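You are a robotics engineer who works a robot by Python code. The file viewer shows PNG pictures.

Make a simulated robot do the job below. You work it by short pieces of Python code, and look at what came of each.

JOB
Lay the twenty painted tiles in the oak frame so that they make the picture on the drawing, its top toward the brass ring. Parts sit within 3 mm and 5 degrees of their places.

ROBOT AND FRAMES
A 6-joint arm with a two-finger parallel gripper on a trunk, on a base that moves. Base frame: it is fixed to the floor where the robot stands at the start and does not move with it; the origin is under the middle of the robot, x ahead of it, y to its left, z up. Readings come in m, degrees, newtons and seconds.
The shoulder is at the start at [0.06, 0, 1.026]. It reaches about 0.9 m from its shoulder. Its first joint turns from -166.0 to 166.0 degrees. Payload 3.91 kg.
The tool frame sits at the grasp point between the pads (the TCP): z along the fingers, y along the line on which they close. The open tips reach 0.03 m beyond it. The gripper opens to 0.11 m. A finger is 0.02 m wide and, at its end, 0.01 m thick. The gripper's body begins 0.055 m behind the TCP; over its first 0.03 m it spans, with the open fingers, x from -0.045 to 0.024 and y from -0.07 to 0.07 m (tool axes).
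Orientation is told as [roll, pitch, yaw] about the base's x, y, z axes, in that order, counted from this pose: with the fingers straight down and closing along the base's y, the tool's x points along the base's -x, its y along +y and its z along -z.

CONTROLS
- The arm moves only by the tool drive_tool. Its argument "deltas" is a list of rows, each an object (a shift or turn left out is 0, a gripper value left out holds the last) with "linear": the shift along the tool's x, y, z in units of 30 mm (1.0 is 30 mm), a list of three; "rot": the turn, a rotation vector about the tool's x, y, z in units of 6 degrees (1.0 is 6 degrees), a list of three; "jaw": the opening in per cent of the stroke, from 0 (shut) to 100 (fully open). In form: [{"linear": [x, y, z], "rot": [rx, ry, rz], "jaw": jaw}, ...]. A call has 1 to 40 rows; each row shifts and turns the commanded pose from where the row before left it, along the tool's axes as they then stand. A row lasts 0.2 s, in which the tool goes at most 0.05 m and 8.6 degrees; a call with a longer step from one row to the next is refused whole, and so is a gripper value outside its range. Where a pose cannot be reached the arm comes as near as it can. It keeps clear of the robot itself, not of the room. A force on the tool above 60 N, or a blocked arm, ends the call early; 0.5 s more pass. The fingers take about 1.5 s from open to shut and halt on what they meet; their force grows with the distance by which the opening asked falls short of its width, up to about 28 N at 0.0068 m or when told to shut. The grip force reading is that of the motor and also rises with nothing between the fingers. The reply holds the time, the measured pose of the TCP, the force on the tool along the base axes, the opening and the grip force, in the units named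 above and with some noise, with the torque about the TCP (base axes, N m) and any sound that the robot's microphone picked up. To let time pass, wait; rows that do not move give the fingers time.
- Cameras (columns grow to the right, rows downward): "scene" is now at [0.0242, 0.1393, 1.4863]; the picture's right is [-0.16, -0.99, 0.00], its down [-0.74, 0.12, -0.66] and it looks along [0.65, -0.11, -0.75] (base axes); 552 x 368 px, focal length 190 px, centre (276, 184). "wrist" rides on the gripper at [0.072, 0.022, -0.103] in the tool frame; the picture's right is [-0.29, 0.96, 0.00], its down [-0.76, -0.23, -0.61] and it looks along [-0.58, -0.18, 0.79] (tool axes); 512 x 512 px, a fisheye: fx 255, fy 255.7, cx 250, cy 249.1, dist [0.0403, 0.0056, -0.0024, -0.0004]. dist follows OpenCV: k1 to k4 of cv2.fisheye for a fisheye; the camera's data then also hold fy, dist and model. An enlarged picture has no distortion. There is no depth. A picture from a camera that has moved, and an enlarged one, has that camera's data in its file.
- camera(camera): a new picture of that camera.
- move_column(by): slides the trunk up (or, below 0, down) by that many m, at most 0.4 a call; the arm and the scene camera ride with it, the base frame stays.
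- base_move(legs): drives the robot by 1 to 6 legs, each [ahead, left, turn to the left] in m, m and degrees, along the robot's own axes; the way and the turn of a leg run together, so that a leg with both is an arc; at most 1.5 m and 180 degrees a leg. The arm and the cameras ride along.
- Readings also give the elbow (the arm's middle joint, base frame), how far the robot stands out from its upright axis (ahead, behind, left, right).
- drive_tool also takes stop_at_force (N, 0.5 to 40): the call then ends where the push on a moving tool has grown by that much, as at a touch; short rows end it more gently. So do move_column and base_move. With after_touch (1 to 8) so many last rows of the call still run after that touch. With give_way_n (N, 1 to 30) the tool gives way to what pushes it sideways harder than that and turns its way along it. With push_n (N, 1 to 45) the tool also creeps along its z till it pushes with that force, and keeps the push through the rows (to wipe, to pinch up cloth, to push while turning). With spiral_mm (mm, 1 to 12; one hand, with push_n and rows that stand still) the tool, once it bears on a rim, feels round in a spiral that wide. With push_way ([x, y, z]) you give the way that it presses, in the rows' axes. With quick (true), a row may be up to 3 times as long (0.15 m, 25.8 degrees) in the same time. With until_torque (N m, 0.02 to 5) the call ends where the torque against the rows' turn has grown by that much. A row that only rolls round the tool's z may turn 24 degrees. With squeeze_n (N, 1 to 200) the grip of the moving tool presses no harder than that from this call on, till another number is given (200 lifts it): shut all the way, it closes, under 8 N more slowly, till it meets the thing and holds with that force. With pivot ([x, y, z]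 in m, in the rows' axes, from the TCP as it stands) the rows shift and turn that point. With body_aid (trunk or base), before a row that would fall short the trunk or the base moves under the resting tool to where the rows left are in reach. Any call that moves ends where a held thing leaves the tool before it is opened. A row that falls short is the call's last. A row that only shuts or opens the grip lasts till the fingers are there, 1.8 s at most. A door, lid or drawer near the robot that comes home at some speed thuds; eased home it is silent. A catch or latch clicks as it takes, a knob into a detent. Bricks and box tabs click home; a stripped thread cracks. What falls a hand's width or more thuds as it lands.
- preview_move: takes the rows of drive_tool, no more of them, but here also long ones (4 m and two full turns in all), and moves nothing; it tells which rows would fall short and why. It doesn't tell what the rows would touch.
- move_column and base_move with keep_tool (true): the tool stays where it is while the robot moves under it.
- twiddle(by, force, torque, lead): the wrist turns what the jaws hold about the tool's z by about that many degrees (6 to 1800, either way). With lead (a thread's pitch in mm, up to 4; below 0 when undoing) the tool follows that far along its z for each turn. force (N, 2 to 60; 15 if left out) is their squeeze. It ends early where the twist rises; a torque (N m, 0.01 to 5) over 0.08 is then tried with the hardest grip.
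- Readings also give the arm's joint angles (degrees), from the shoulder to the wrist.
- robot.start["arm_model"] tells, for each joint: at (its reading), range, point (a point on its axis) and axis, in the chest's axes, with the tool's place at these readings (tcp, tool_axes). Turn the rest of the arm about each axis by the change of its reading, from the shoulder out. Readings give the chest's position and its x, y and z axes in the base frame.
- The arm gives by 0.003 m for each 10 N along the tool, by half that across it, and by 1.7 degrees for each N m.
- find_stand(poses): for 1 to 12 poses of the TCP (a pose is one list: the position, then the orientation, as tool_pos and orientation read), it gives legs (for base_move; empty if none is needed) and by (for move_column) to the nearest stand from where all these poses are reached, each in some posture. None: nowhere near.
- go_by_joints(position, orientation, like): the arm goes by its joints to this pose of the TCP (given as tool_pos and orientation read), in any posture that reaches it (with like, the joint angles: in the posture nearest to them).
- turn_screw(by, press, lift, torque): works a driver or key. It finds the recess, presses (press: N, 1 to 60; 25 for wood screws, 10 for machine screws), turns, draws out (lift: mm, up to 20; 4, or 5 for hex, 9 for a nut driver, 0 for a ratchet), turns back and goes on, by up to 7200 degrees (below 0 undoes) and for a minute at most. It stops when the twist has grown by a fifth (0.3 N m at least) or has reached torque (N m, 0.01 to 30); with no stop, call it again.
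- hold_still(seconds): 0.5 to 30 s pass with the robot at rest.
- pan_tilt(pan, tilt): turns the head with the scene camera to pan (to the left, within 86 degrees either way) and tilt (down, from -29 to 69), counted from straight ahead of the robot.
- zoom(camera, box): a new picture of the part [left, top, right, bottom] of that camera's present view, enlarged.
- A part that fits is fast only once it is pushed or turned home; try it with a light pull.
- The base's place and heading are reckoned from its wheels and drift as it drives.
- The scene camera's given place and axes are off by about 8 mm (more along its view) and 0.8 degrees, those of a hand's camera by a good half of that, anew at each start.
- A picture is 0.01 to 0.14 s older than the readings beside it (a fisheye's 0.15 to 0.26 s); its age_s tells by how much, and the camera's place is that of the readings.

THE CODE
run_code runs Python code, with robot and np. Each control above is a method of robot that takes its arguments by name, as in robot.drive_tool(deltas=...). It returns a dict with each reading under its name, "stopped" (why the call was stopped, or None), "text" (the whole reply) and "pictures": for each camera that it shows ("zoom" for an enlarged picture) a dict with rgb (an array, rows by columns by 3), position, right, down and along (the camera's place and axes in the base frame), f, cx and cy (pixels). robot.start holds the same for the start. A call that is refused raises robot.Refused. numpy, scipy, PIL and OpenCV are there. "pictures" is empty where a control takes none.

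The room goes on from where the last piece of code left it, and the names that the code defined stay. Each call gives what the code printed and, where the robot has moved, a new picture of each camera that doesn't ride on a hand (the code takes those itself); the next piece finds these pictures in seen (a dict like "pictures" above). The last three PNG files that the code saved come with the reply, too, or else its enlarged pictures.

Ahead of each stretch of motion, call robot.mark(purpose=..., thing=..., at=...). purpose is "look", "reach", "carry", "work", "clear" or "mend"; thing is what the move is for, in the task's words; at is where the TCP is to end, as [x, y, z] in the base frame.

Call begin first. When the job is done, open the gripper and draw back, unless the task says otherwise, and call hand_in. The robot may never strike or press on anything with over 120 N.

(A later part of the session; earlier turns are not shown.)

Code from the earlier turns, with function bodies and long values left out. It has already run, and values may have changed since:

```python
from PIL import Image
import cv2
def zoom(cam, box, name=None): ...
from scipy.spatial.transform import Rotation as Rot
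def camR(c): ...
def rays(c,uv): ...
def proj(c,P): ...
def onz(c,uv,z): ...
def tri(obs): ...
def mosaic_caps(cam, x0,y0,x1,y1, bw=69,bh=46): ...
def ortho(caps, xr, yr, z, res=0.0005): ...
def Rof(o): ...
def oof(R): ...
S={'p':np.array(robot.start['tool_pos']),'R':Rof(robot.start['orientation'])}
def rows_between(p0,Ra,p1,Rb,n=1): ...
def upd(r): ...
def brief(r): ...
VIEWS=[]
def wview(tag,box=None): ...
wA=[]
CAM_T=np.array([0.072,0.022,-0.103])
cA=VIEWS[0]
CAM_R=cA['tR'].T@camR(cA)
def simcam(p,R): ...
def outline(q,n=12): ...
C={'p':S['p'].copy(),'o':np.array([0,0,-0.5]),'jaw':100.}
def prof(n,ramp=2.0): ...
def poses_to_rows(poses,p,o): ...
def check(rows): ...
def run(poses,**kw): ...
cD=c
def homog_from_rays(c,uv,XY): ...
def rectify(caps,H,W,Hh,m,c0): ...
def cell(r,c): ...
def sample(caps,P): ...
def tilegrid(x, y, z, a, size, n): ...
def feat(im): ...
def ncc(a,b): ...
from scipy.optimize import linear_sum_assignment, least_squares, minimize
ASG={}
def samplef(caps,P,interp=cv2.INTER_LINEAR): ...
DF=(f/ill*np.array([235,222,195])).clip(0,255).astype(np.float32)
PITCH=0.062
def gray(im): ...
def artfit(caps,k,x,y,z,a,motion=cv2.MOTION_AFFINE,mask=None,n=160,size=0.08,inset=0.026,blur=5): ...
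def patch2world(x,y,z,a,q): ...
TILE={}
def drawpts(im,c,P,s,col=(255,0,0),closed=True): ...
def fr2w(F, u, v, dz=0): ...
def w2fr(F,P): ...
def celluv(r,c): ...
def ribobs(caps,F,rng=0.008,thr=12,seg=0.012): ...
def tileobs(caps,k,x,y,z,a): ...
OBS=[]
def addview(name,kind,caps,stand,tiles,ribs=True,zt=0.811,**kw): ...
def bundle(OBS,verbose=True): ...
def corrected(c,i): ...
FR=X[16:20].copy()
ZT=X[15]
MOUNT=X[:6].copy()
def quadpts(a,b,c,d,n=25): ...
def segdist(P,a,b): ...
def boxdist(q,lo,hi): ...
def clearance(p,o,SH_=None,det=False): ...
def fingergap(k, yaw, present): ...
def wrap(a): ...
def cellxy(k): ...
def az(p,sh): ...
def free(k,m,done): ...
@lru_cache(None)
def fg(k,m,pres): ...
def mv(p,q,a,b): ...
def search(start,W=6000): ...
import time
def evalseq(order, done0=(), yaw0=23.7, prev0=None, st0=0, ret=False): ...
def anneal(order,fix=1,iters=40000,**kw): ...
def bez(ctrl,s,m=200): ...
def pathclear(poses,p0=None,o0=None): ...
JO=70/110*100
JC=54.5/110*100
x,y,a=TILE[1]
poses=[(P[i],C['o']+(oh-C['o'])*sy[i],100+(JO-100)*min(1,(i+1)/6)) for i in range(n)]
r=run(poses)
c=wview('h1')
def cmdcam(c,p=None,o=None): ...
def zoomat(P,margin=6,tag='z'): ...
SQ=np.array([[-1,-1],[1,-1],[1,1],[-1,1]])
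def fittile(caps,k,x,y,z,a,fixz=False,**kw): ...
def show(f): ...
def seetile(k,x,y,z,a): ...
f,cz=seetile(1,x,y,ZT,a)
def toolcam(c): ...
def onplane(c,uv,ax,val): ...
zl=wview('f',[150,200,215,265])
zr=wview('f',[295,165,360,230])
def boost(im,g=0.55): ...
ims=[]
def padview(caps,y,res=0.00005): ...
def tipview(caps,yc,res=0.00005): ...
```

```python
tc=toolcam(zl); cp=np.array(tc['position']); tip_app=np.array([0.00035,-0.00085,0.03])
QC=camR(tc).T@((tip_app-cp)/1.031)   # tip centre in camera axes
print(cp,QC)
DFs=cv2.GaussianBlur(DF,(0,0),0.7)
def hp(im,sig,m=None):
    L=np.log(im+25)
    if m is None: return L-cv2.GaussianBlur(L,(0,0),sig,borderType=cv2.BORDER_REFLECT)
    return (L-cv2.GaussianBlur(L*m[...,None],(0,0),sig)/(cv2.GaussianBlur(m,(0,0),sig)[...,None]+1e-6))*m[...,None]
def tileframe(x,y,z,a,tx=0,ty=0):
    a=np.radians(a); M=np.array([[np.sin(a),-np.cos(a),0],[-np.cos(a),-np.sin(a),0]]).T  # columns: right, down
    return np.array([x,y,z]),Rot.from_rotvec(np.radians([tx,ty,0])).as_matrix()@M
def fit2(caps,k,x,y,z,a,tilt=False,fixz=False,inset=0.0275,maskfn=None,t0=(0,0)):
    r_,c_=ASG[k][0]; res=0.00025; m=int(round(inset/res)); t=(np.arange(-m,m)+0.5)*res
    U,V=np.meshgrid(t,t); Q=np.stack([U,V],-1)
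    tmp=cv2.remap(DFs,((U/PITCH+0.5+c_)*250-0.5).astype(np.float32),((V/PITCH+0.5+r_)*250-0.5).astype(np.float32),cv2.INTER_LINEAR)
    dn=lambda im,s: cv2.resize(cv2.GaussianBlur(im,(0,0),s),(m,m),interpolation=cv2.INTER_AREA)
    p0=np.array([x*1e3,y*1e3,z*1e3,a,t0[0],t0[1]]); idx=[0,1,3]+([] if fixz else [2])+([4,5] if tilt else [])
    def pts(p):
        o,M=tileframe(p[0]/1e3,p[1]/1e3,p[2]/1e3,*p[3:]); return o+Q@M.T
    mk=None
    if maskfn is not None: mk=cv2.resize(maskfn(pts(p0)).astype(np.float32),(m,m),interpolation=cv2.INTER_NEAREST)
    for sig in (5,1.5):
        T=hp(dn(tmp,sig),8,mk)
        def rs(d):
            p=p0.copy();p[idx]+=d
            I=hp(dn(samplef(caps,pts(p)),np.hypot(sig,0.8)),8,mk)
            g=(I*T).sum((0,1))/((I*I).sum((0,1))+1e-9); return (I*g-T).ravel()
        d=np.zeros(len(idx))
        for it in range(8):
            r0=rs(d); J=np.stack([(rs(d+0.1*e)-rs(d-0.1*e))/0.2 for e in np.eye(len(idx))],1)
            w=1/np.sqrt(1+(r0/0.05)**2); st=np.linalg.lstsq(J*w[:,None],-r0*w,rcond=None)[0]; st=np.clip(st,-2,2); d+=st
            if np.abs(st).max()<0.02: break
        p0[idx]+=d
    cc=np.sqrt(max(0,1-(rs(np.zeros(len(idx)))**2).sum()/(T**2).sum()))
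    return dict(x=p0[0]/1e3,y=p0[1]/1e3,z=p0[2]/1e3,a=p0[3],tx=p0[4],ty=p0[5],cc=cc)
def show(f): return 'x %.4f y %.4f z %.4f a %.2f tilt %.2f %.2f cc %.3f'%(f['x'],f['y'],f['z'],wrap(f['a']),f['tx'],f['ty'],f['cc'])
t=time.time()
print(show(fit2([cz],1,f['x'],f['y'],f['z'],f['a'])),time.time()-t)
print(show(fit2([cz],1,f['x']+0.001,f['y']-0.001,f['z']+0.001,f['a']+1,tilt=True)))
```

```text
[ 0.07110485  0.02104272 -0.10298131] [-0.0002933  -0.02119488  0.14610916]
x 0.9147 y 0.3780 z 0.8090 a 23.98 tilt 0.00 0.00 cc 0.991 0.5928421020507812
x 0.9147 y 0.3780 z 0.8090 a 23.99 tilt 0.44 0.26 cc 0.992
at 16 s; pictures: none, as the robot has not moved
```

```python
def obs_from_fit(name,cz,fits,ribs=None,stand=1):
    # cz: camera in commanded coordinates; stores rays in camera axes, with the raw reported pose
    Rc=camR(cz);p=np.array(cz['position']); v={'name':name,'kind':'w','stand':stand,'R':cz['raw'][1],'p':cz['raw'][0],'t':[],'r':[],'cmd':(C['p'].copy(),C['o'].copy())}
    def tocam(P): d=(np.atleast_2d(P)-p)@Rc; return d/np.linalg.norm(d,axis=1)[:,None]
    for k,f in fits.items():
        q=SQ*0.018; v['t'].append((k,q,tocam(patch2world(f['x'],f['y'],f['z'],f['a'],q))))
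    if ribs: v['r']=[(q[0],q[1],tocam(q[2])[0]) for q in ribs]
    return v
f1=fit2([cz],1,f['x'],f['y'],f['z'],f['a'])
OBS.append(obs_from_fit('h1',cz,{1:f1}))
import inspect
def bundle(OBS,verbose=True):
    nv=len(OBS)
    x0=np.r_[np.zeros(6),np.zeros(6),np.zeros(3),ZT,FR,np.array([TILE[k] for k in range(1,21)]).ravel(),np.zeros(6*nv)]
    def campose(x,i):
        v=OBS[i]; m=x[0:6] if v['kind']=='w' else x[6:12]; n=x[80+6*i:86+6*i]
        R=Rot.from_rotvec(n[3:]).as_matrix()@v['R']@Rot.from_rotvec(m[3:]).as_matrix(); p=v['p']+v['R']@m[:3]+n[:3]
        if v['stand']==0:
            Rz=Rot.from_rotvec([0,0,x[14]]).as_matrix(); R=Rz@R; p=Rz@p+np.r_[x[12:14],0]
        return R,p
    def res(x,det=False):
        out=[];zt=x[15];F=x[16:20];T=x[20:80].reshape(20,3);D={}
        for i,v in enumerate(OBS):
            R,p=campose(x,i); sg=0.00015 if v['kind']=='w' else 0.0003; rr=[]
            for k,q,d in v['t']:
                dw=d@R.T; P=p+dw*((zt-p[2])/dw[:,2])[:,None]
                rr.append(((P-patch2world(T[k-1,0],T[k-1,1],zt,T[k-1,2],q))[:,:2]/sg).ravel())
            if v['r']:
                dw=np.array([q[2] for q in v['r']])@R.T; P=p+dw*((F[3]-p[2])/dw[:,2])[:,None]; uv=w2fr(F,P)
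                rr.append((uv[np.arange(len(uv)),[q[0] for q in v['r']]]-[q[1] for q in v['r']])/sg)
            rr=np.concatenate(rr); D[v['name']]=np.median(np.abs(rr))*sg*1.48; out.append(rr)
            n=x[80+6*i:86+6*i]; out+= [n[:3]/0.0008,n[3:]/np.radians(0.1)]
        tip=CAM_T+CAM_R@x[:3]+CAM_R@Rot.from_rotvec(x[3:6]).as_matrix()@QC
        out+=[(tip-[0,0,0.03])/0.0004,x[0:3]/0.004,x[3:6]/np.radians(0.4),x[6:9]/0.006,x[9:12]/np.radians(0.6),x[12:14]/0.005,x[14:15]/0.01,(x[20:80]-x0[20:80])/np.tile([0.03,0.03,5],20)]
        return D if det else np.concatenate(out)
    xs=np.r_[np.full(16,1e-3),1e-3,1e-3,0.1,1e-3,np.tile([1e-3,1e-3,0.1],20),np.full(6*nv,1e-3)]
    s=least_squares(res,x0,x_scale=xs); s=least_squares(res,s.x,loss='soft_l1',f_scale=2,x_scale=xs)
    x=s.x; sd=np.sqrt(np.diag(np.linalg.pinv(s.jac.T@s.jac)))
    if verbose:
        print('wrist mount mm',(x[:3]*1e3).round(2),(sd[:3]*1e3).round(2),'deg',np.degrees(x[3:6]).round(2),np.degrees(sd[3:6]).round(2))
        print('scene mount',(x[6:9]*1e3).round(2),np.degrees(x[9:12]).round(2),'stand0',x[12:15].round(4))
        print('z tile',x[15].round(4),sd[15].round(4),'frame',x[16:20].round(4),sd[16:20].round(4),'rib-tile',(x[19]-x[15]).round(4))
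        print({k:round(float(v)*1e3,2) for k,v in res(x,True).items()})
        for i,v in enumerate(OBS): n=x[80+6*i:86+6*i]; print(v['name'],(n[:3]*1e3).round(1),np.degrees(n[3:]).round(2))
    return x,campose
X,campose=bundle(OBS)
MOUNT=X[:6].copy();FR=X[16:20].copy();ZT=X[15]
for k in range(1,21): TILE[k]=X[20:80].reshape(20,3)[k-1].tolist()
print(TILE[1])
cz=zoomat(patch2world(TILE[1][0],TILE[1][1],ZT,TILE[1][2],SQ*0.036))
f0=fittile([cz],1,TILE[1][0],TILE[1][1],ZT,TILE[1][2]); f1=fit2([cz],1,f0['x'],f0['y'],f0['z'],f0['a']);print(show(f1))
```

```text
wrist mount mm [-0.33 -0.05  5.  ] [0.42 0.42 0.4 ] deg [ 0.    0.16 -0.08] [0.06 0.1  0.11]
scene mount [ 1.   -1.05  6.21] [-0.21 -0.23 -0.31] stand0 [-0.0045 -0.0031 -0.0031]
z tile 0.8048 0.0006 frame [ 0.5552  0.0235 -8.3377  0.8125] [0.0007 0.0006 0.1162 0.0006] rib-tile 0.0077
{'s0': 0.08, 'w0': 0.03, 'sA': 0.06, 'sD': 0.07, 'wA': 0.06, 'wD': 0.07, 'h1': 0.04}
s0 [ 0.8 -0.1  0. ] [0.01 0.   0.02]
w0 [-0.9 -0.   0.5] [0.03 0.12 0.05]
sA [-0.3  0.1 -0. ] [-0.01  0.   -0.01]
sD [-0.4 -0.  -0.1] [-0. -0. -0.]
wA [-1.6 -1.3  0.1] [ 0.    0.05 -0.04]
wD [ 1.1 -0.1 -1.2] [ 0.1  0.  -0. ]
h1 [1.2 1.7 0.4] [ 0.06 -0.05 -0.01]
[0.9167906670666719, 0.3799102522387647, 23.997756517565566]
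x 0.9165 y 0.3789 z 0.8051 a 24.18 tilt 0.00 0.00 cc 0.992
at 16 s; pictures: 125_zoom.png
```

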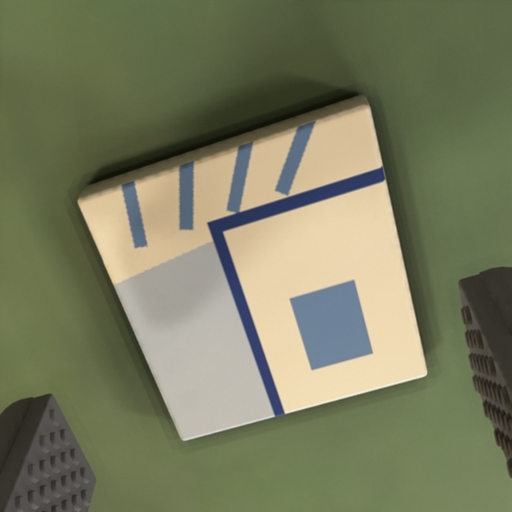

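```python
DEPTH=0.0042
def line(p1,o1,fr,jaw=None):
    return [(C['p']+(np.array(p1)-C['p'])*s,C['o']+(np.array(o1)-C['o'])*s,jaw) for s in fr]
def descend(p1,o1,zf=(0.3,0.65,0.9,1.0),xf=(0.6,0.95,1,1)):
    d=np.array(p1)-C['p']; return [(C['p']+d*[a,a,b],C['o']+(np.array(o1)-C['o'])*a,None) for a,b in zip(xf,zf)]
pg=np.array([f1['x'],f1['y'],f1['z']+0.03-DEPTH]);og=np.array([0,0,wrap(f1['a'])])
r=run(descend(pg,og)+[(pg,og,JC)]);brief(r)
def inhand(k,guess):
    x,y,z,a=guess
    cz=zoomat(patch2world(x,y,z,a,SQ*0.036)); f=fit2([cz],k,x,y,z,a,tilt=True,inset=0.026)
    R=Rof(C['o']); f['tool']=R.T@(np.array([f['x'],f['y'],f['z']])-C['p']); f['da']=wrap(f['a']-C['o'][2]); return f,cz
f,cz=inhand(1,(f1['x'],f1['y'],f1['z'],f1['a']));print(show(f),(f['tool']*1e3).round(2),f['da'])
Image.fromarray(cz['rgb']).resize((1024,1024),Image.LANCZOS).save('w1.png')
```

```text
{'t': 17.9, 'stopped': None, 'tool_pos': [0.9152, 0.3771, 0.8314], 'orientation': [0.0, 0.2, 24.0], 'contact_force': [0.1, -0.4, 0.5], 'width': 0.0547, 'gripper_force': 0.1, 'joint angles': [-16.4, 77.3, 0.0, 24.3, 0.0, 78.5, -8.3]}
x 0.9191 y 0.3804 z 0.8086 a 34.53 tilt 21.14 -18.69 cc 0.023 [-2.98  0.3  22.27] 10.354964766651392
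at 18 s; pictures: scene, w1.png
```

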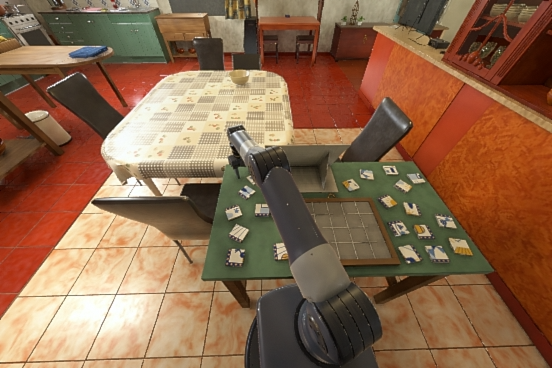

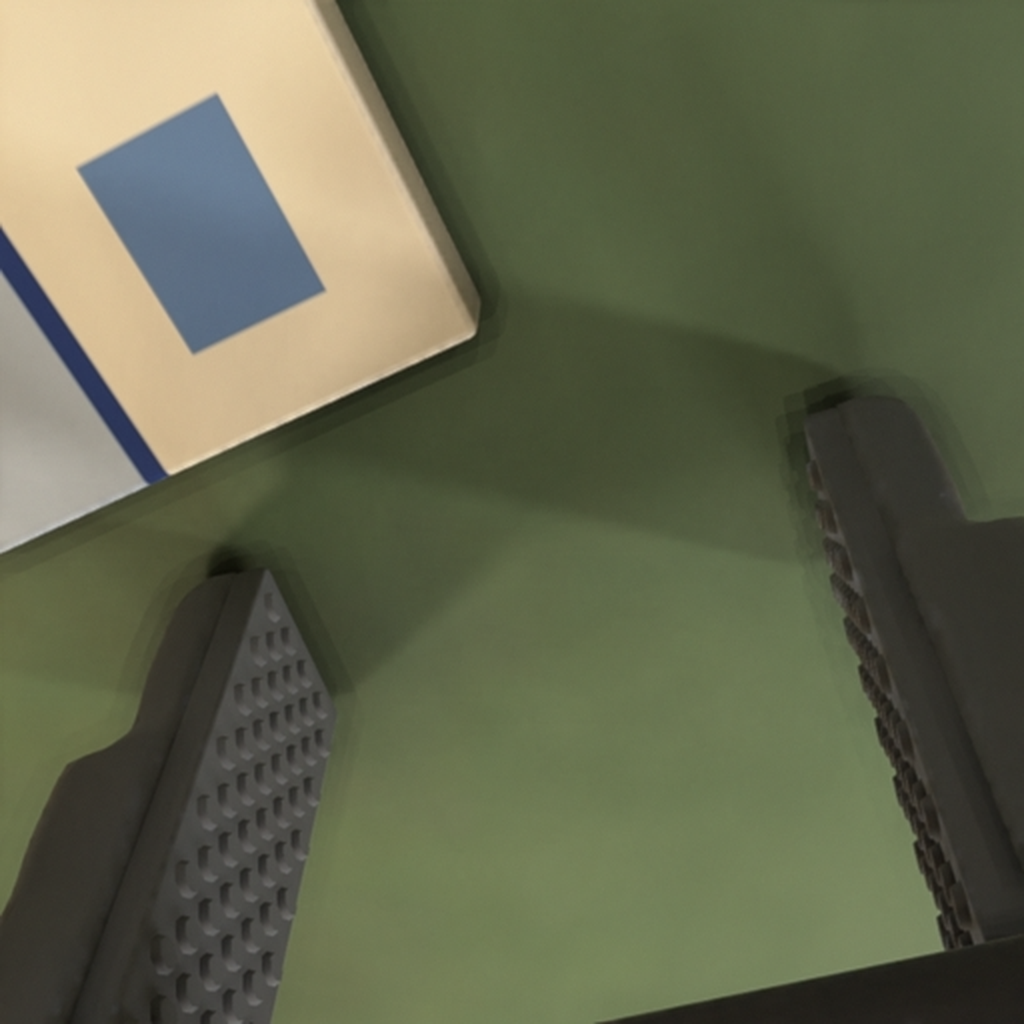

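```python
print(r['text'])
c=wview('m');Image.fromarray(c['rgb']).resize((1024,1024),Image.LANCZOS).save('w0.png')
zz=zoom('scene',[210,140,300,210],'z1.png')
```

```text
t: 17.9
tool_pos: [0.9152, 0.3771, 0.8314]
orientation: [0.0, 0.2, 24.0]
contact_force: [0.1, -0.4, 0.5]
moment: [0.01, 0.0, 0.01]
width: 0.0547
gripper_force: 0.1
joint angles: [-16.4, 77.3, 0.0, 24.3, 0.0, 78.5, -8.3]
elbow: [0.6067, 0.2892, 1.1364]
joints allow a turn about the tool's z of: [180.0, -160.0]
trunk travel left (down, up): [-0.466, 0.124]
robot x, y, heading: [0.2114, 0.1921, -0.6]
stands out: [0.754, 0.296, 0.296, 0.296]
chest position: [0.2096, 0.1962, 1.0252]
chest axes: [[0.9999, -0.0114, -0.0014], [0.0114, 0.9999, -0.0009], [0.0014, 0.0009, 1.0]]
head pan, tilt: [-9.2, 48.5]
stops so far: 1
at 18 s; pictures: w0.png, z1.png
```

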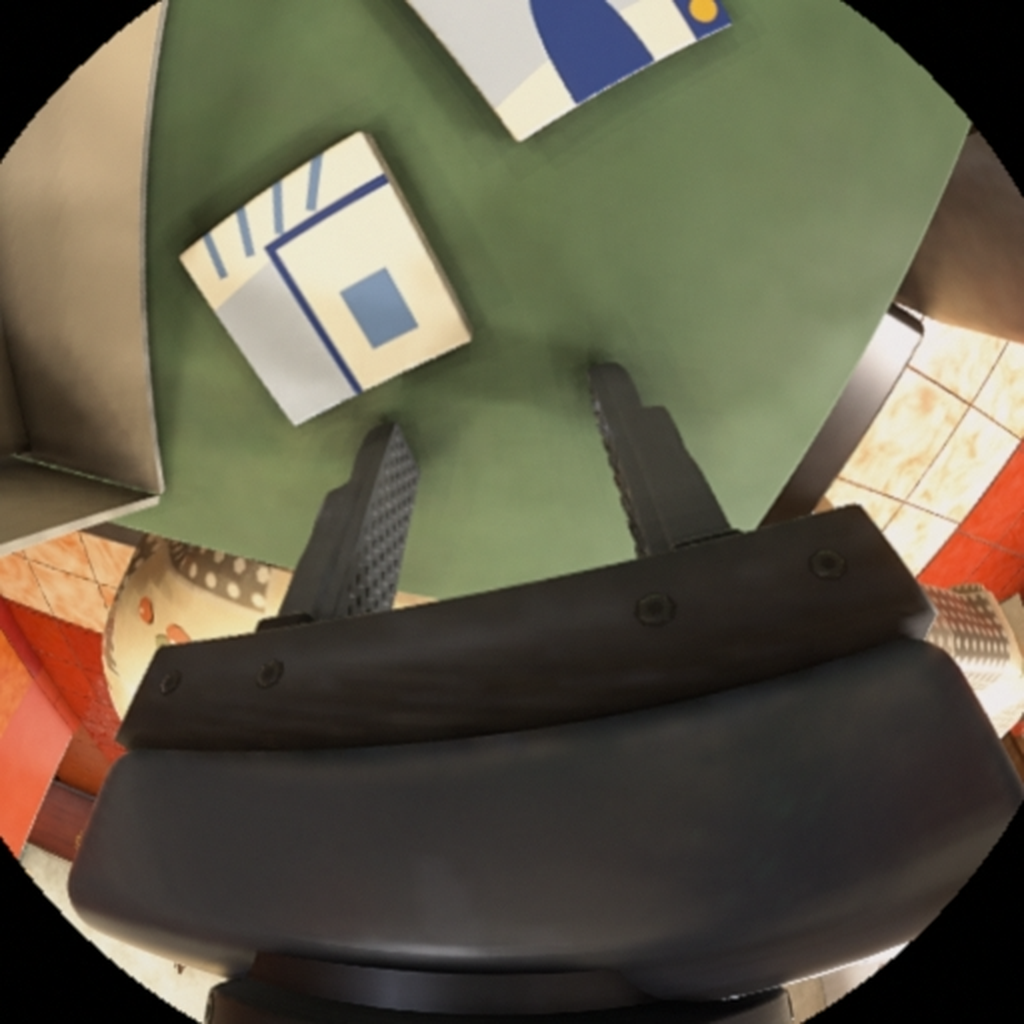

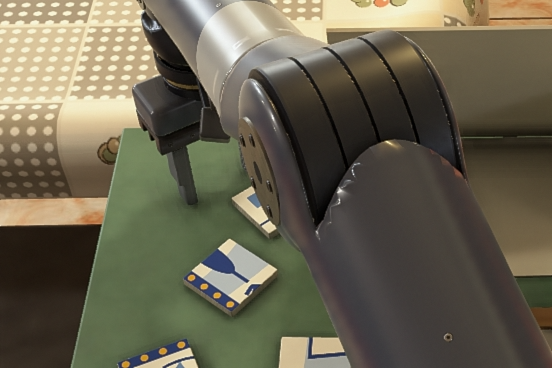

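```python
cc_=cmdcam(c); Pq=onz(cc_,np.array([(180,259),(361,131),(471,342),(297,425)])/2,0.805); print(Pq.round(4))
ce=Pq.mean(0); up=(Pq[2]+Pq[3]-Pq[0]-Pq[1]); a0=np.degrees(np.arctan2(up[1],up[0]))
def seetile(k,x,y,z,a,**kw):
    cz=zoomat(patch2world(x,y,z,a,SQ*0.036)); f0=fittile([cz],k,x,y,z,a,fixz=True)
    if f0 is None: f0=dict(x=x,y=y,z=z,a=a)
    return fit2([cz],k,f0['x'],f0['y'],f0['z'],f0['a'],**kw),cz
f,cz=seetile(1,ce[0],ce[1],0.805,a0,tilt=True);print(show(f), 'top above tips mm',(f['z']-(C['p'][2]-0.03))*1e3)
fb=f
robot.mark(purpose='mend',thing='table top beside tile 1 (touch to check the fingertip height)',at=(C['p']-[0,0,0.004]).tolist())
p_before=C['p'].copy()
r=upd(robot.drive_tool(deltas=[{'linear':[0,0,0.001/0.03]}]*10,stop_at_force=2));print(r['text'])
f,cz=seetile(1,fb['x'],fb['y'],fb['z']+0.004,fb['a'],tilt=True);print(show(f),'top above tips mm',(f['z']-(C['p'][2]-0.03))*1e3)
```

```text
[[0.8722 0.2886 0.805 ]
 [0.8409 0.3377 0.805 ]
 [0.8908 0.3681 0.805 ]
 [0.9205 0.3198 0.805 ]]
x 0.8808 y 0.3286 z 0.8060 a 31.74 tilt 0.28 0.54 cc 0.992 top above tips mm 5.043338838601086
t: 19.4
tool_pos: [0.9159, 0.3766, 0.8294]
orientation: [0.0, 0.2, 24.0]
contact_force: [0.0, 0.1, 1.2]
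moment: [0.03, -0.04, -0.03]
width: 0.0547
gripper_force: 0.1
joint angles: [-16.4, 77.7, 0.0, 23.8, 0.0, 78.6, -8.2]
elbow: [0.6049, 0.2888, 1.1341]
joints allow a turn about the tool's z of: [180.0, -160.0]
trunk travel left (down, up): [-0.466, 0.124]
robot x, y, heading: [0.2114, 0.1921, -0.6]
stands out: [0.754, 0.296, 0.296, 0.296]
chest position: [0.2096, 0.1962, 1.0252]
chest axes: [[0.9999, -0.0114, -0.0014], [0.0114, 0.9999, -0.0009], [0.0014, 0.0009, 1.0]]
head pan, tilt: [-9.2, 48.5]
stops so far: 1
stopped in row 5: the force on the tool changed by as much as was asked; the commanded pose now lies on the row's line, as far along as the tool got
x 0.8801 y 0.3287 z 0.8084 a 31.77 tilt 0.23 0.45 cc 0.992 top above tips mm 7.4709296614676735
at 19 s; pictures: scene, 131_zoom.png, 133_zoom.png
```

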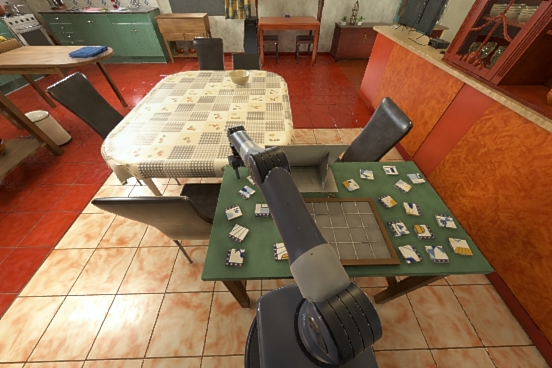

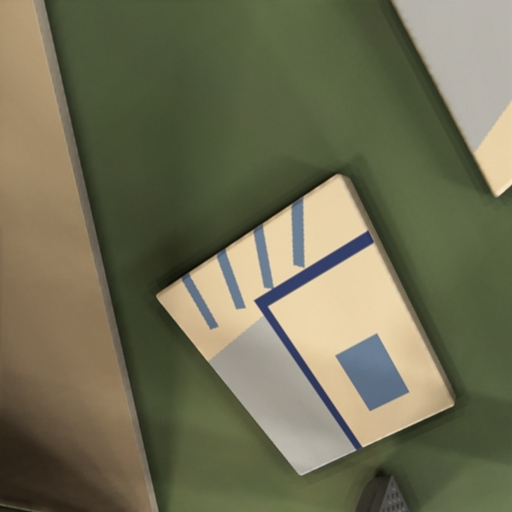

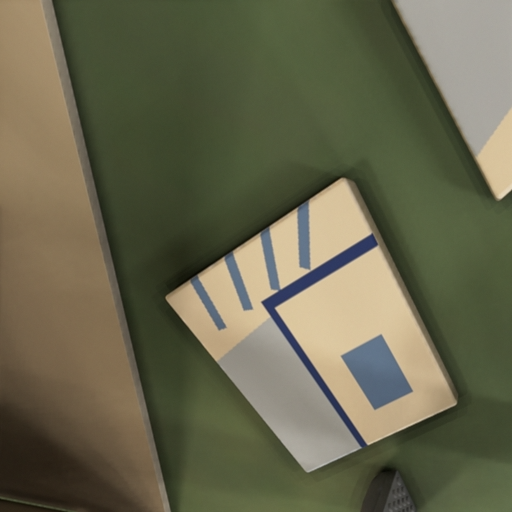

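```python
C['p']=p_before-np.array([0,0,0.0027])
TILE[1]=[fb['x'],fb['y'],fb['a']]
def tcp_from_tip(tip,o): return np.array(tip)-0.03*Rof(o)[:,2]
for pit in (0,-8,-10,-12,-15):
    o=[0,pit,TILE[1][2]-90]
    print(pit,[{k:round(v*1e3) for k,v in clearance(tcp_from_tip([TILE[1][0],TILE[1][1],z],o),o,det=True).items()} for z in (0.801,0.83)])
oh=np.array([0,-11,TILE[1][2]-90]);ph=tcp_from_tip([TILE[1][0],TILE[1][1],0.828],oh)
n=13;sy=np.r_[0,prof(12,1.5)];sx=np.r_[0,0,0,prof(10,3)];sz=np.r_[0.35,0.8,np.ones(11)]
poses=[(C['p']+(ph-C['p'])*[sx[i],sx[i],sz[i]],C['o']+(oh-C['o'])*sy[i],JO if i>=2 else None) for i in range(n)]
print((pathclear(poses)*1e3).round(0),check(poses_to_rows(poses,C['p'],C['o'])))
```

```text
0 [{'fing': 38, 'body': 3, 'cam': 107, 'wrist': 13, 'fore': 2}, {'fing': 29, 'body': 0, 'cam': 104, 'wrist': 13, 'fore': 18}]
-8 [{'fing': 49, 'body': 21, 'cam': 126, 'wrist': 31, 'fore': 26}, {'fing': 39, 'body': 11, 'cam': 122, 'wrist': 28, 'fore': 36}]
-10 [{'fing': 51, 'body': 26, 'cam': 130, 'wrist': 35, 'fore': 32}, {'fing': 41, 'body': 16, 'cam': 126, 'wrist': 32, 'fore': 41}]
-12 [{'fing': 54, 'body': 31, 'cam': 135, 'wrist': 40, 'fore': 38}, {'fing': 44, 'body': 21, 'cam': 130, 'wrist': 36, 'fore': 47}]
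-15 [{'fing': 56, 'body': 38, 'cam': 142, 'wrist': 46, 'fore': 48}, {'fing': 49, 'body': 28, 'cam': 137, 'wrist': 42, 'fore': 55}]
[35. 36. 35. 34. 33. 30. 21.  9.  1.  0.  4. 13. 18.] (np.float64(0.01315625220468808), np.float64(7.796870838008521))
at 19 s; pictures: none, as the robot has not moved
```

```python
oh=np.array([0,-13,TILE[1][2]-90]);ph=tcp_from_tip([TILE[1][0],TILE[1][1],0.822],oh)
n=14;sy=np.r_[0,prof(11,1.0),1,1];sx=np.r_[np.zeros(8),prof(6,2)];sz=np.r_[0.35,0.8,np.ones(12)]
poses=[(C['p']+(ph-C['p'])*[sx[i],sx[i],sz[i]],C['o']+(oh-C['o'])*sy[i],JO if i>=2 else None) for i in range(n)]
cl=pathclear(poses);print((cl*1e3).round(0),check(poses_to_rows(poses,C['p'],C['o'])))
assert cl.min()>0.02
robot.mark(purpose='mend',thing='painted tile 1 (regrip after it slid from the fingers)',at=tcp_from_tip([TILE[1][0],TILE[1][1],0.801],oh).tolist())
r=run(poses);brief(r)
f1,cz=seetile(1,TILE[1][0],TILE[1][1],0.8055,TILE[1][2],tilt=True);print(show(f1))
c=wview('m');Image.fromarray(c['rgb']).resize((1024,1024),Image.LANCZOS).save('w0.png')
```

```text
[34. 35. 34. 35. 37. 41. 38. 34. 30. 28. 28. 29. 27. 26.] (np.float64(0.014843891124346472), np.float64(8.345405281366508))
{'t': 22.6, 'stopped': None, 'tool_pos': [0.8762, 0.3325, 0.8522], 'orientation': [0.0, -12.9, -58.3], 'contact_force': [0.4, -0.5, 1.2], 'width': 0.0698, 'gripper_force': 0.0, 'joint angles': [-17.6, 63.6, 0.0, 49.9, -13.8, 63.9, 81.0]}
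x 0.8805 y 0.3277 z 0.8057 a 31.72 tilt -0.22 0.17 cc 0.994
at 23 s; pictures: scene, w0.png
```

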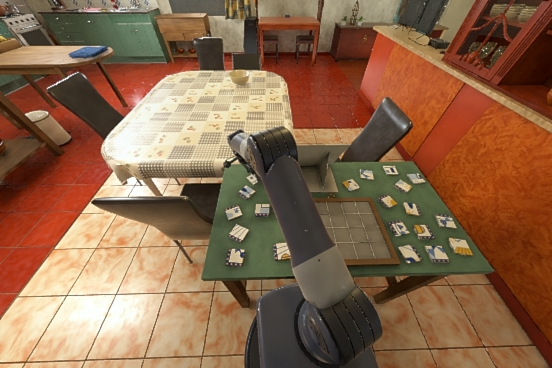

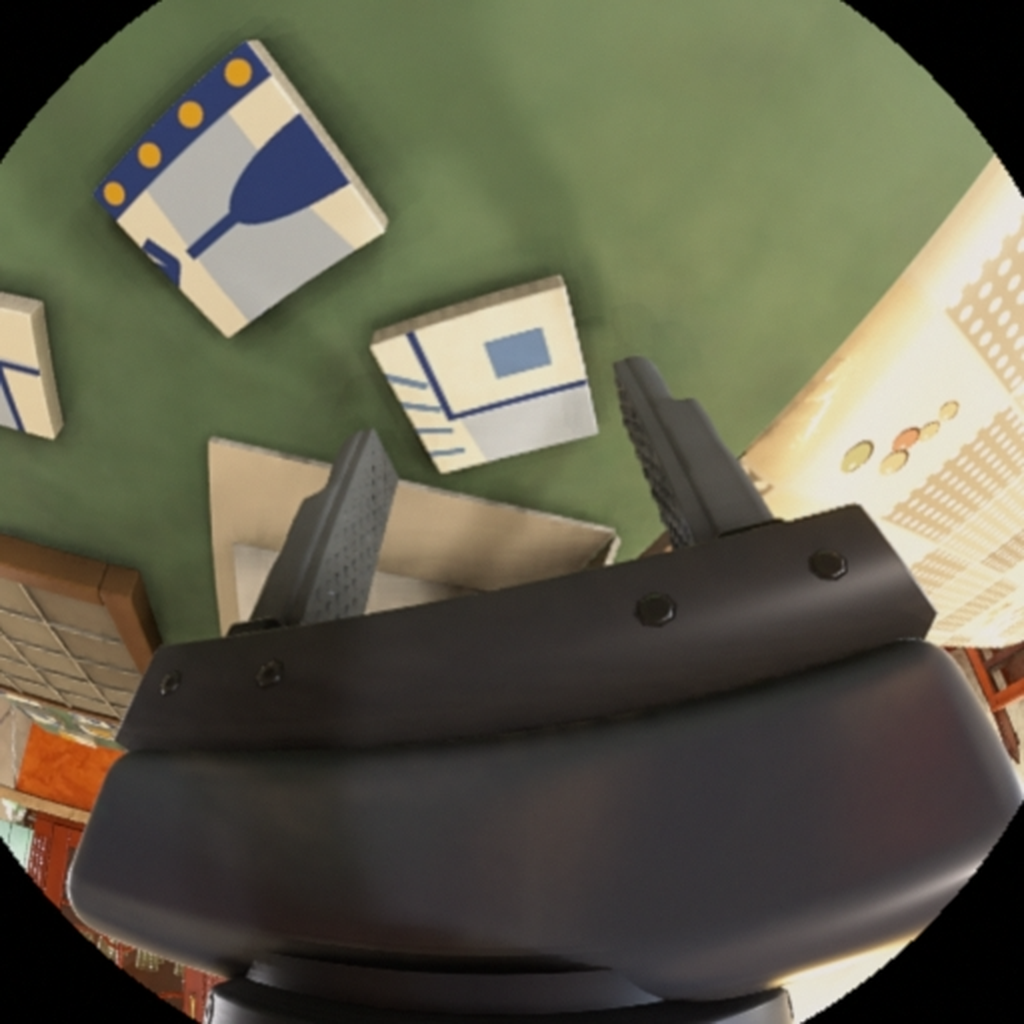

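```python
og=np.array([0,-13,wrap(f1['a']-90)]);pg=tcp_from_tip([f1['x'],f1['y'],f1['z']-0.0047],og)
r=run(descend(pg,og,zf=(0.45,0.85,1.0),xf=(0.7,1,1)));brief(r)
f,cz=inhand(1,(f1['x'],f1['y'],f1['z'],f1['a']));print(show(f),(f['tool']*1e3).round(2),f['da'])
im0=cz['rgb']
assert abs(f['z']-f1['z'])<0.001 and abs(f['tool'][1])<0.0015
JC=52/110*100
r=run([(pg,og,JC)],squeeze_n=7);brief(r)
f,cz=inhand(1,(f1['x'],f1['y'],f1['z'],f1['a']));print(show(f),(f['tool']*1e3).round(2),f['da'])
Image.fromarray(np.hstack([im0,cz['rgb']])).resize((2048,1024),Image.LANCZOS).save('w1.png')
```

```text
{'t': 23.4, 'stopped': None, 'tool_pos': [0.8758, 0.3318, 0.8309], 'orientation': [0.0, -12.9, -58.2], 'contact_force': [0.4, 0.1, 0.3], 'width': 0.0698, 'gripper_force': 0.1, 'joint angles': [-17.4, 65.4, 0.0, 50.2, -14.1, 61.8, 81.4]}
x 0.8804 y 0.3295 z 0.8036 a 31.71 tilt -0.07 -0.17 cc 0.992 [ 0.94  0.86 27.07] 89.9897182371933
Traceback (most recent call last):
  File "code38", line 6, in <module>
    assert abs(f['z']-f1['z'])<0.001 and abs(f['tool'][1])<0.0015
           ^^^^^^^^^^^^^^^^^^^^^^^^^^^^^^^^^^^^^^^^^^^^^^^^^^^^^^
AssertionError
at 23 s; pictures: scene, 140_zoom.png
```

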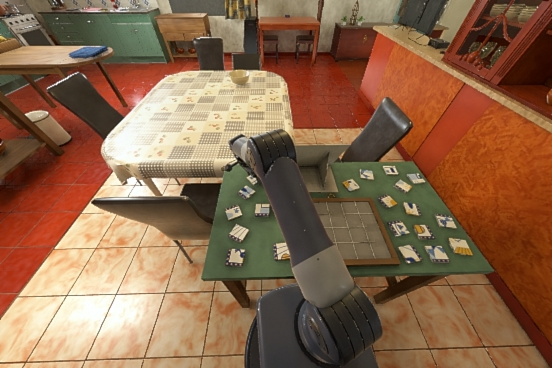

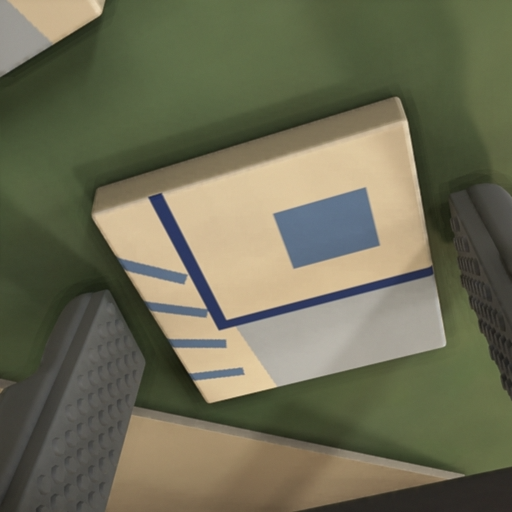

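```python
print(cz['age_s'],cz['raw'][0],C['p']+Rof(C['o'])@CAM_T,C['p'])
f,cz=inhand(1,(f1['x'],f1['y'],f1['z'],f1['a']));print(show(f),(f['tool']*1e3).round(2),f['da'],cz['age_s'],cz['raw'][0])
time.sleep(0.6)
f,cz=inhand(1,(f1['x'],f1['y'],f1['z'],f1['a']));print(show(f),(f['tool']*1e3).round(2),f['da'],cz['age_s'],cz['raw'][0])
```

```text
0.223 [0.8459 0.4235 0.9144] [0.84659429 0.42436648 0.91436665] [0.8769409  0.33341284 0.83020301]
x 0.8804 y 0.3294 z 0.8035 a 31.66 tilt -0.11 -0.06 cc 0.992 [ 0.9   0.85 27.17] 89.94916219823062 0.223 [0.8459 0.4235 0.9144]
x 0.8804 y 0.3294 z 0.8035 a 31.66 tilt -0.11 -0.05 cc 0.992 [ 0.9   0.85 27.18] 89.94203627854586 0.223 [0.8459 0.4235 0.9144]
at 23 s; pictures: 142_zoom.png, 143_zoom.png
```

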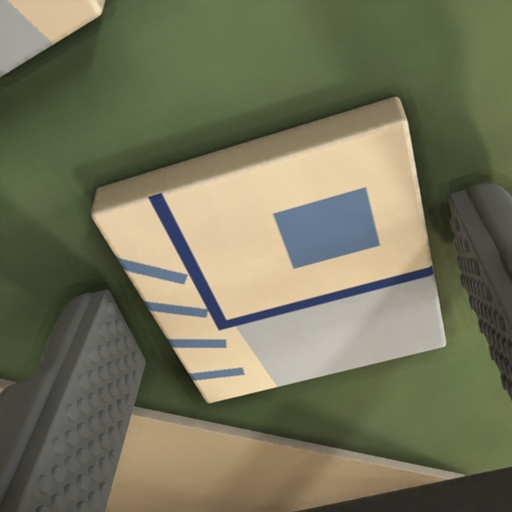

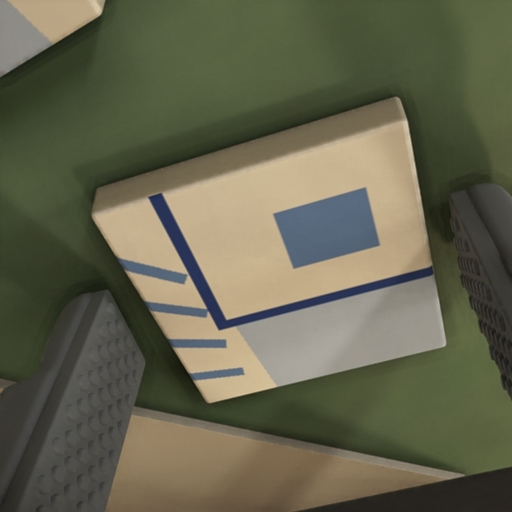

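```python
JC=52/110*100
r=run([(pg,og,JC),(pg,og,None)],squeeze_n=7);brief(r)
f,cz=inhand(1,(f1['x'],f1['y'],f1['z'],f1['a']));print(show(f),(f['tool']*1e3).round(2),f['da'])
Image.fromarray(cz['rgb']).resize((1024,1024),Image.LANCZOS).save('w1.png')
```

```text
{'t': 24.8, 'stopped': None, 'tool_pos': [0.8748, 0.3318, 0.8305], 'orientation': [0.0, -13.1, -58.4], 'contact_force': [0.1, 0.4, 3.0], 'width': 0.0576, 'gripper_force': 8.1, 'joint angles': [-17.6, 65.4, 0.0, 50.2, -14.4, 61.6, 81.8]}
x 0.8798 y 0.3281 z 0.8058 a 31.55 tilt -0.05 0.17 cc 0.989 [-0.38 -0.34 25.09] 89.83485668371577
at 25 s; pictures: scene, w1.png
```

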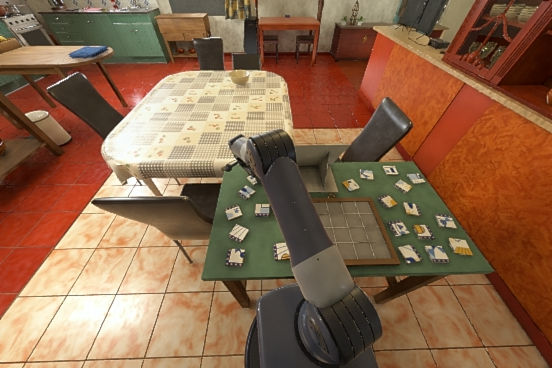

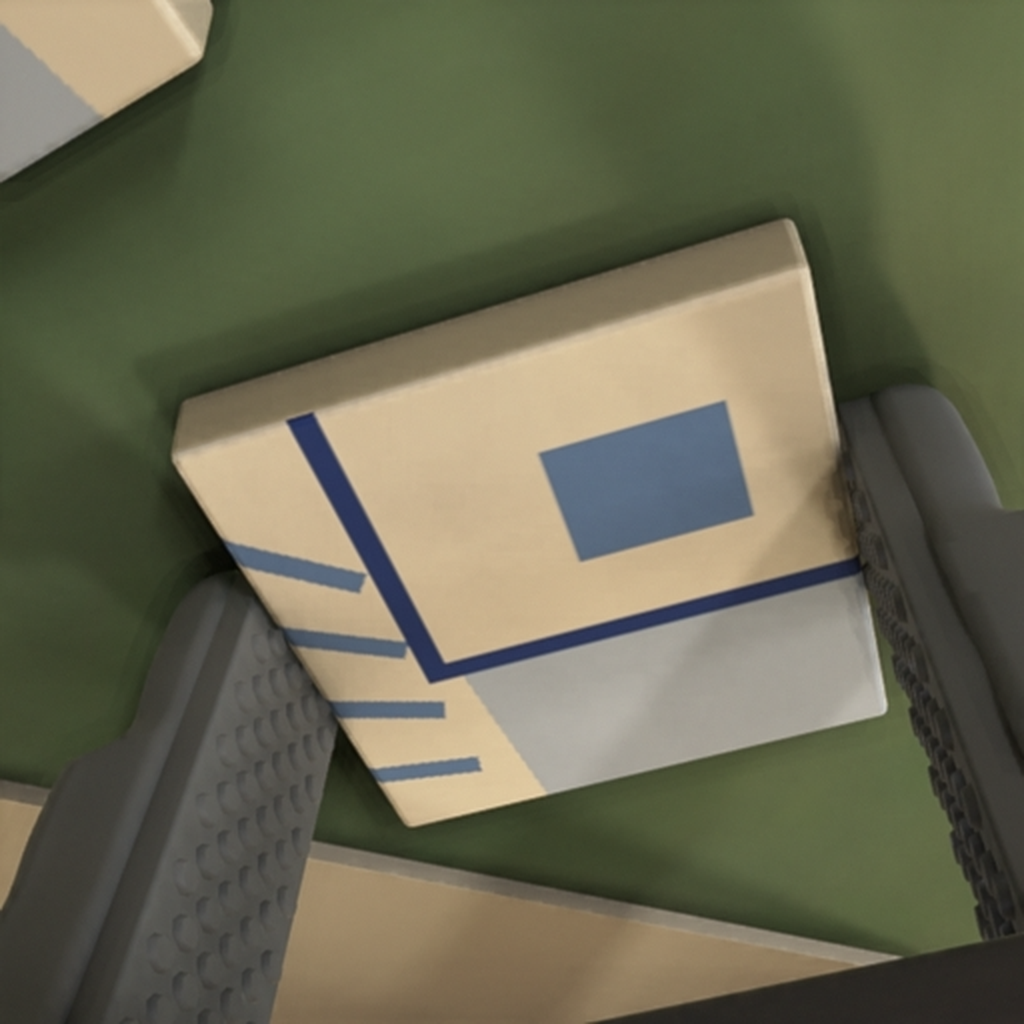

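```python
def toolpose(h,x,y,z,a,yaw_near,pitch=0):
    yw=a-h['da']; yw=yaw_near+wrap(yw-yaw_near); o=np.array([0,pitch,yw]); return np.array([x,y,z])-Rof(o)@h['tool'],o
def travel(p1,o1,zc,ctrl=None,jaw=None,vmax=0.044,wmax=8.3,pre=1,still=2):
    p0=C['p'].copy();o0=C['o'].copy(); p1=np.array(p1);o1=np.array(o1)
    cp=[p0[:2]]+([np.array(q) for q in ctrl] if ctrl else [])+[p1[:2]]
    _,L=bez(cp,[0]); dy=np.linalg.norm(o1-o0)
    n=int(max(np.ceil(L/vmax+2.0),np.ceil(dy/wmax+1.0),4))
    sx=np.r_[np.zeros(pre),prof(n,2.0)]; so=np.r_[np.zeros(pre),prof(n,1.0 if dy/(n-2)>wmax else 2.0)]
    N=len(sx); up=np.r_[0.45,0.85,np.ones(N-2)]; dn=np.r_[np.zeros(N-3),0.3,0.75,1.0]
    z=p0[2]+(zc-p0[2])*up+(p1[2]-zc)*dn
    XY,_=bez(cp,sx)
    poses=[(np.r_[XY[i],z[i]],o0+(o1-o0)*so[i],jaw) for i in range(N)]
    return poses+[(p1,o1,None)]*still
ZHOV=0.836
H=f
cx,cy=cellxy(1); ph,oh=toolpose(H,cx,cy,ZHOV,FR[2],-98,-13)
poses=travel(ph,oh,ph[2]+0.008,ctrl=[(0.78,0.42),(0.62,0.36)])
cl=pathclear(poses);print(len(poses),(cl*1e3).round(0),check(poses_to_rows(poses,C['p'],C['o'])),ph,oh)
assert cl.min()>0.02
robot.mark(purpose='carry',thing='painted tile 1 to row 3, column 3 of the oak frame',at=(ph-[0,0,0.019]).tolist())
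r=run(poses);brief(r)
def held(k,h,**kw):
    P=C['p']+Rof(C['o'])@h['tool']; return inhand(k,(*P,C['o'][2]+h['da']))
H2,cz=held(1,H);print(show(H2),(H2['tool']*1e3).round(2),H2['da'])
c=wview('p');Image.fromarray(c['rgb']).resize((1024,1024),Image.LANCZOS).save('w0.png')
```

```text
18 [ 27.  29.  45.  72.  92.  97.  95.  89.  88. 101. 124. 144. 150. 151.
 157. 160. 160. 160.] (np.float64(0.04233836567319595), np.float64(3.0683302306218048)) [0.52567551 0.0338943  0.86035979] [  0.        -13.        -98.1725297]
{'t': 29.3, 'stopped': None, 'tool_pos': [0.5256, 0.0346, 0.86], 'orientation': [0.1, -13.2, -98.2], 'contact_force': [0.8, 0.3, -0.6], 'width': 0.0576, 'gripper_force': 7.4, 'joint angles': [22.5, 27.0, 0.0, 121.8, -25.9, 30.2, 97.4]}
x 0.5246 y 0.0282 z 0.8362 a -8.36 tilt 0.16 0.24 cc 0.985 [-0.21 -0.26 24.85] 89.81378604161432
at 29 s; pictures: scene, w0.png
```

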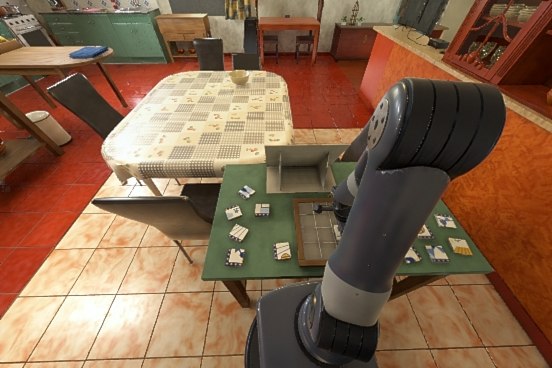

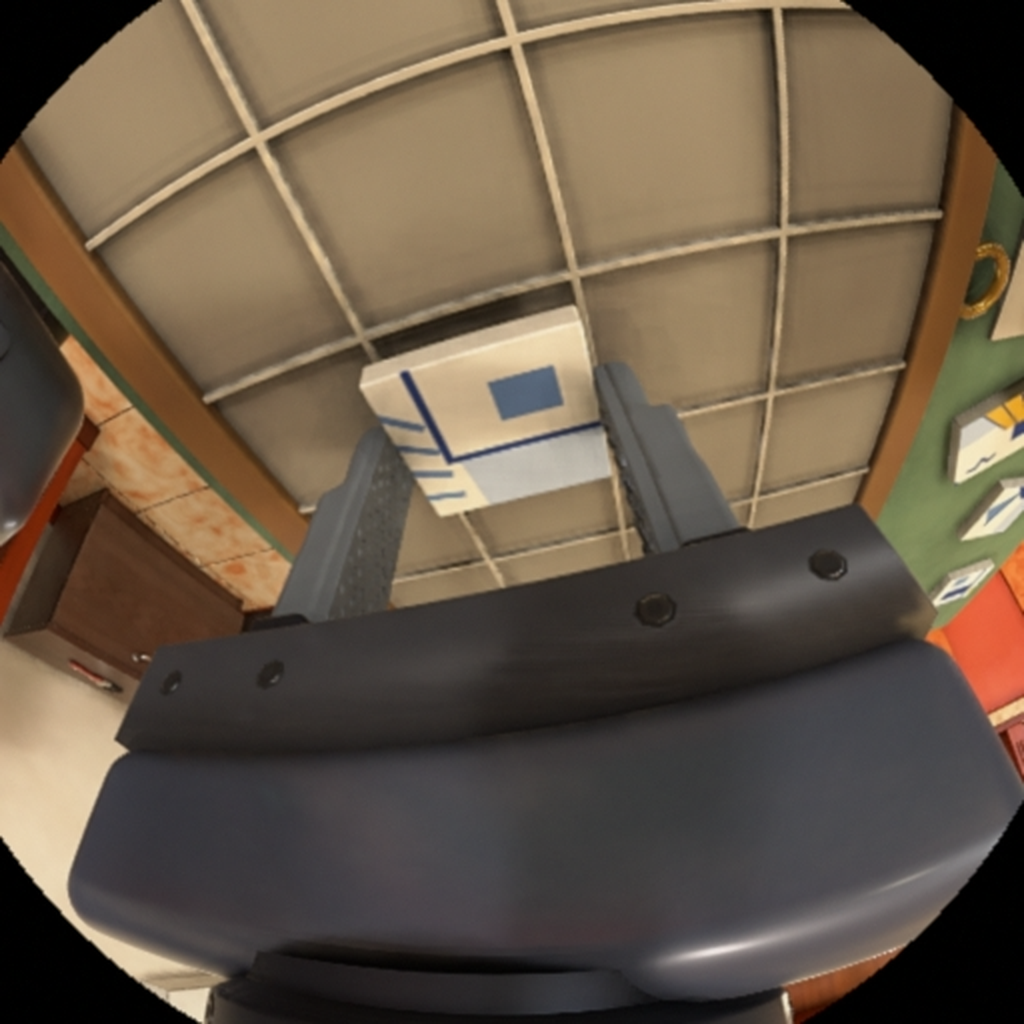

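```python
def widecaps():
    return [cmdcam(wview('pz',b)) for b in ([20,20,180,180],[130,0,290,160],[240,0,400,160],[340,20,500,180],[60,130,220,290],[170,130,330,290],[300,130,460,290])]
def fitframe(caps,F0,tilt=False,rng=0.005):
    cp=np.array(caps[0]['position']); F=F0.copy()
    for it in range(2):
        ro=ribobs(caps,F,rng=rng if it==0 else 0.003)
        ro=[q for q in ro if 1.6<q[3]<2.7]
        D=np.array([q[2] for q in ro])-cp; ax=np.array([q[0] for q in ro]); pos=np.array([q[1] for q in ro]); w=0.15/np.linalg.norm(D,axis=1)
        def rs(x):
            Fx=F+x[:4]*[1e-3,1e-3,1,1e-3]; Dd=D
            if tilt: Dd=D@Rot.from_rotvec(np.radians([x[4],x[5],0])).as_matrix().T
            P=cp+Dd*((Fx[3]-cp[2])/Dd[:,2])[:,None]; return (w2fr(Fx,P)[np.arange(len(P)),ax]-pos)*1e3*w
        s=least_squares(rs,np.zeros(6 if tilt else 4),loss='cauchy',f_scale=0.15); F=F+s.x[:4]*[1e-3,1e-3,1,1e-3]
        if tilt: break
    return F,ro,np.median(np.abs(s.fun))*1.48,s.x
caps=widecaps()
t=time.time();F1,ro,e,sx=fitframe(caps,FR);print(F1.round(4),FR.round(4),len(ro),e,time.time()-t,np.median([q[3] for q in ro]))
print(fitframe(caps,F1,tilt=True)[2:])
def frameview(caps,F,uc,vc,half=0.11,res=0.00025,dz=0):
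    t=np.arange(-half,half,res); V,U=np.meshgrid(vc+t,uc-t); im=samplef(caps,fr2w(F,U,V,dz)).astype(np.uint8).copy(); return im
im=frameview(caps,F1,-0.02,-0.03,0.14)
for q in ro:
    u,v=w2fr(F1,q[2])[0]; cv2.circle(im,(int((v+0.03+0.14)/0.00025),int((-0.02+0.14-u)/0.00025)),3,(255,0,0),-1)
Image.fromarray(im).save('w1.png')
zr_=wview('z',[420,150,480,210]);zr2=wview('z',[80,160,140,220])
Image.fromarray(np.hstack([zr_['rgb'],zr2['rgb']])).resize((2048,1024),Image.LANCZOS).save('w2.png')
```

```text
[ 0.5556  0.0228 -8.3898  0.8139] [ 0.5552  0.0235 -8.3377  0.8125] 58 0.08113306940315777 0.6716465950012207 2.3147201705724
(np.float64(0.030017898819134078), array([ 0.21990624, -0.28830111, -0.02610334,  0.3131039 , -0.13199992,
       -0.08213069]))
at 29 s; pictures: w1.png
```

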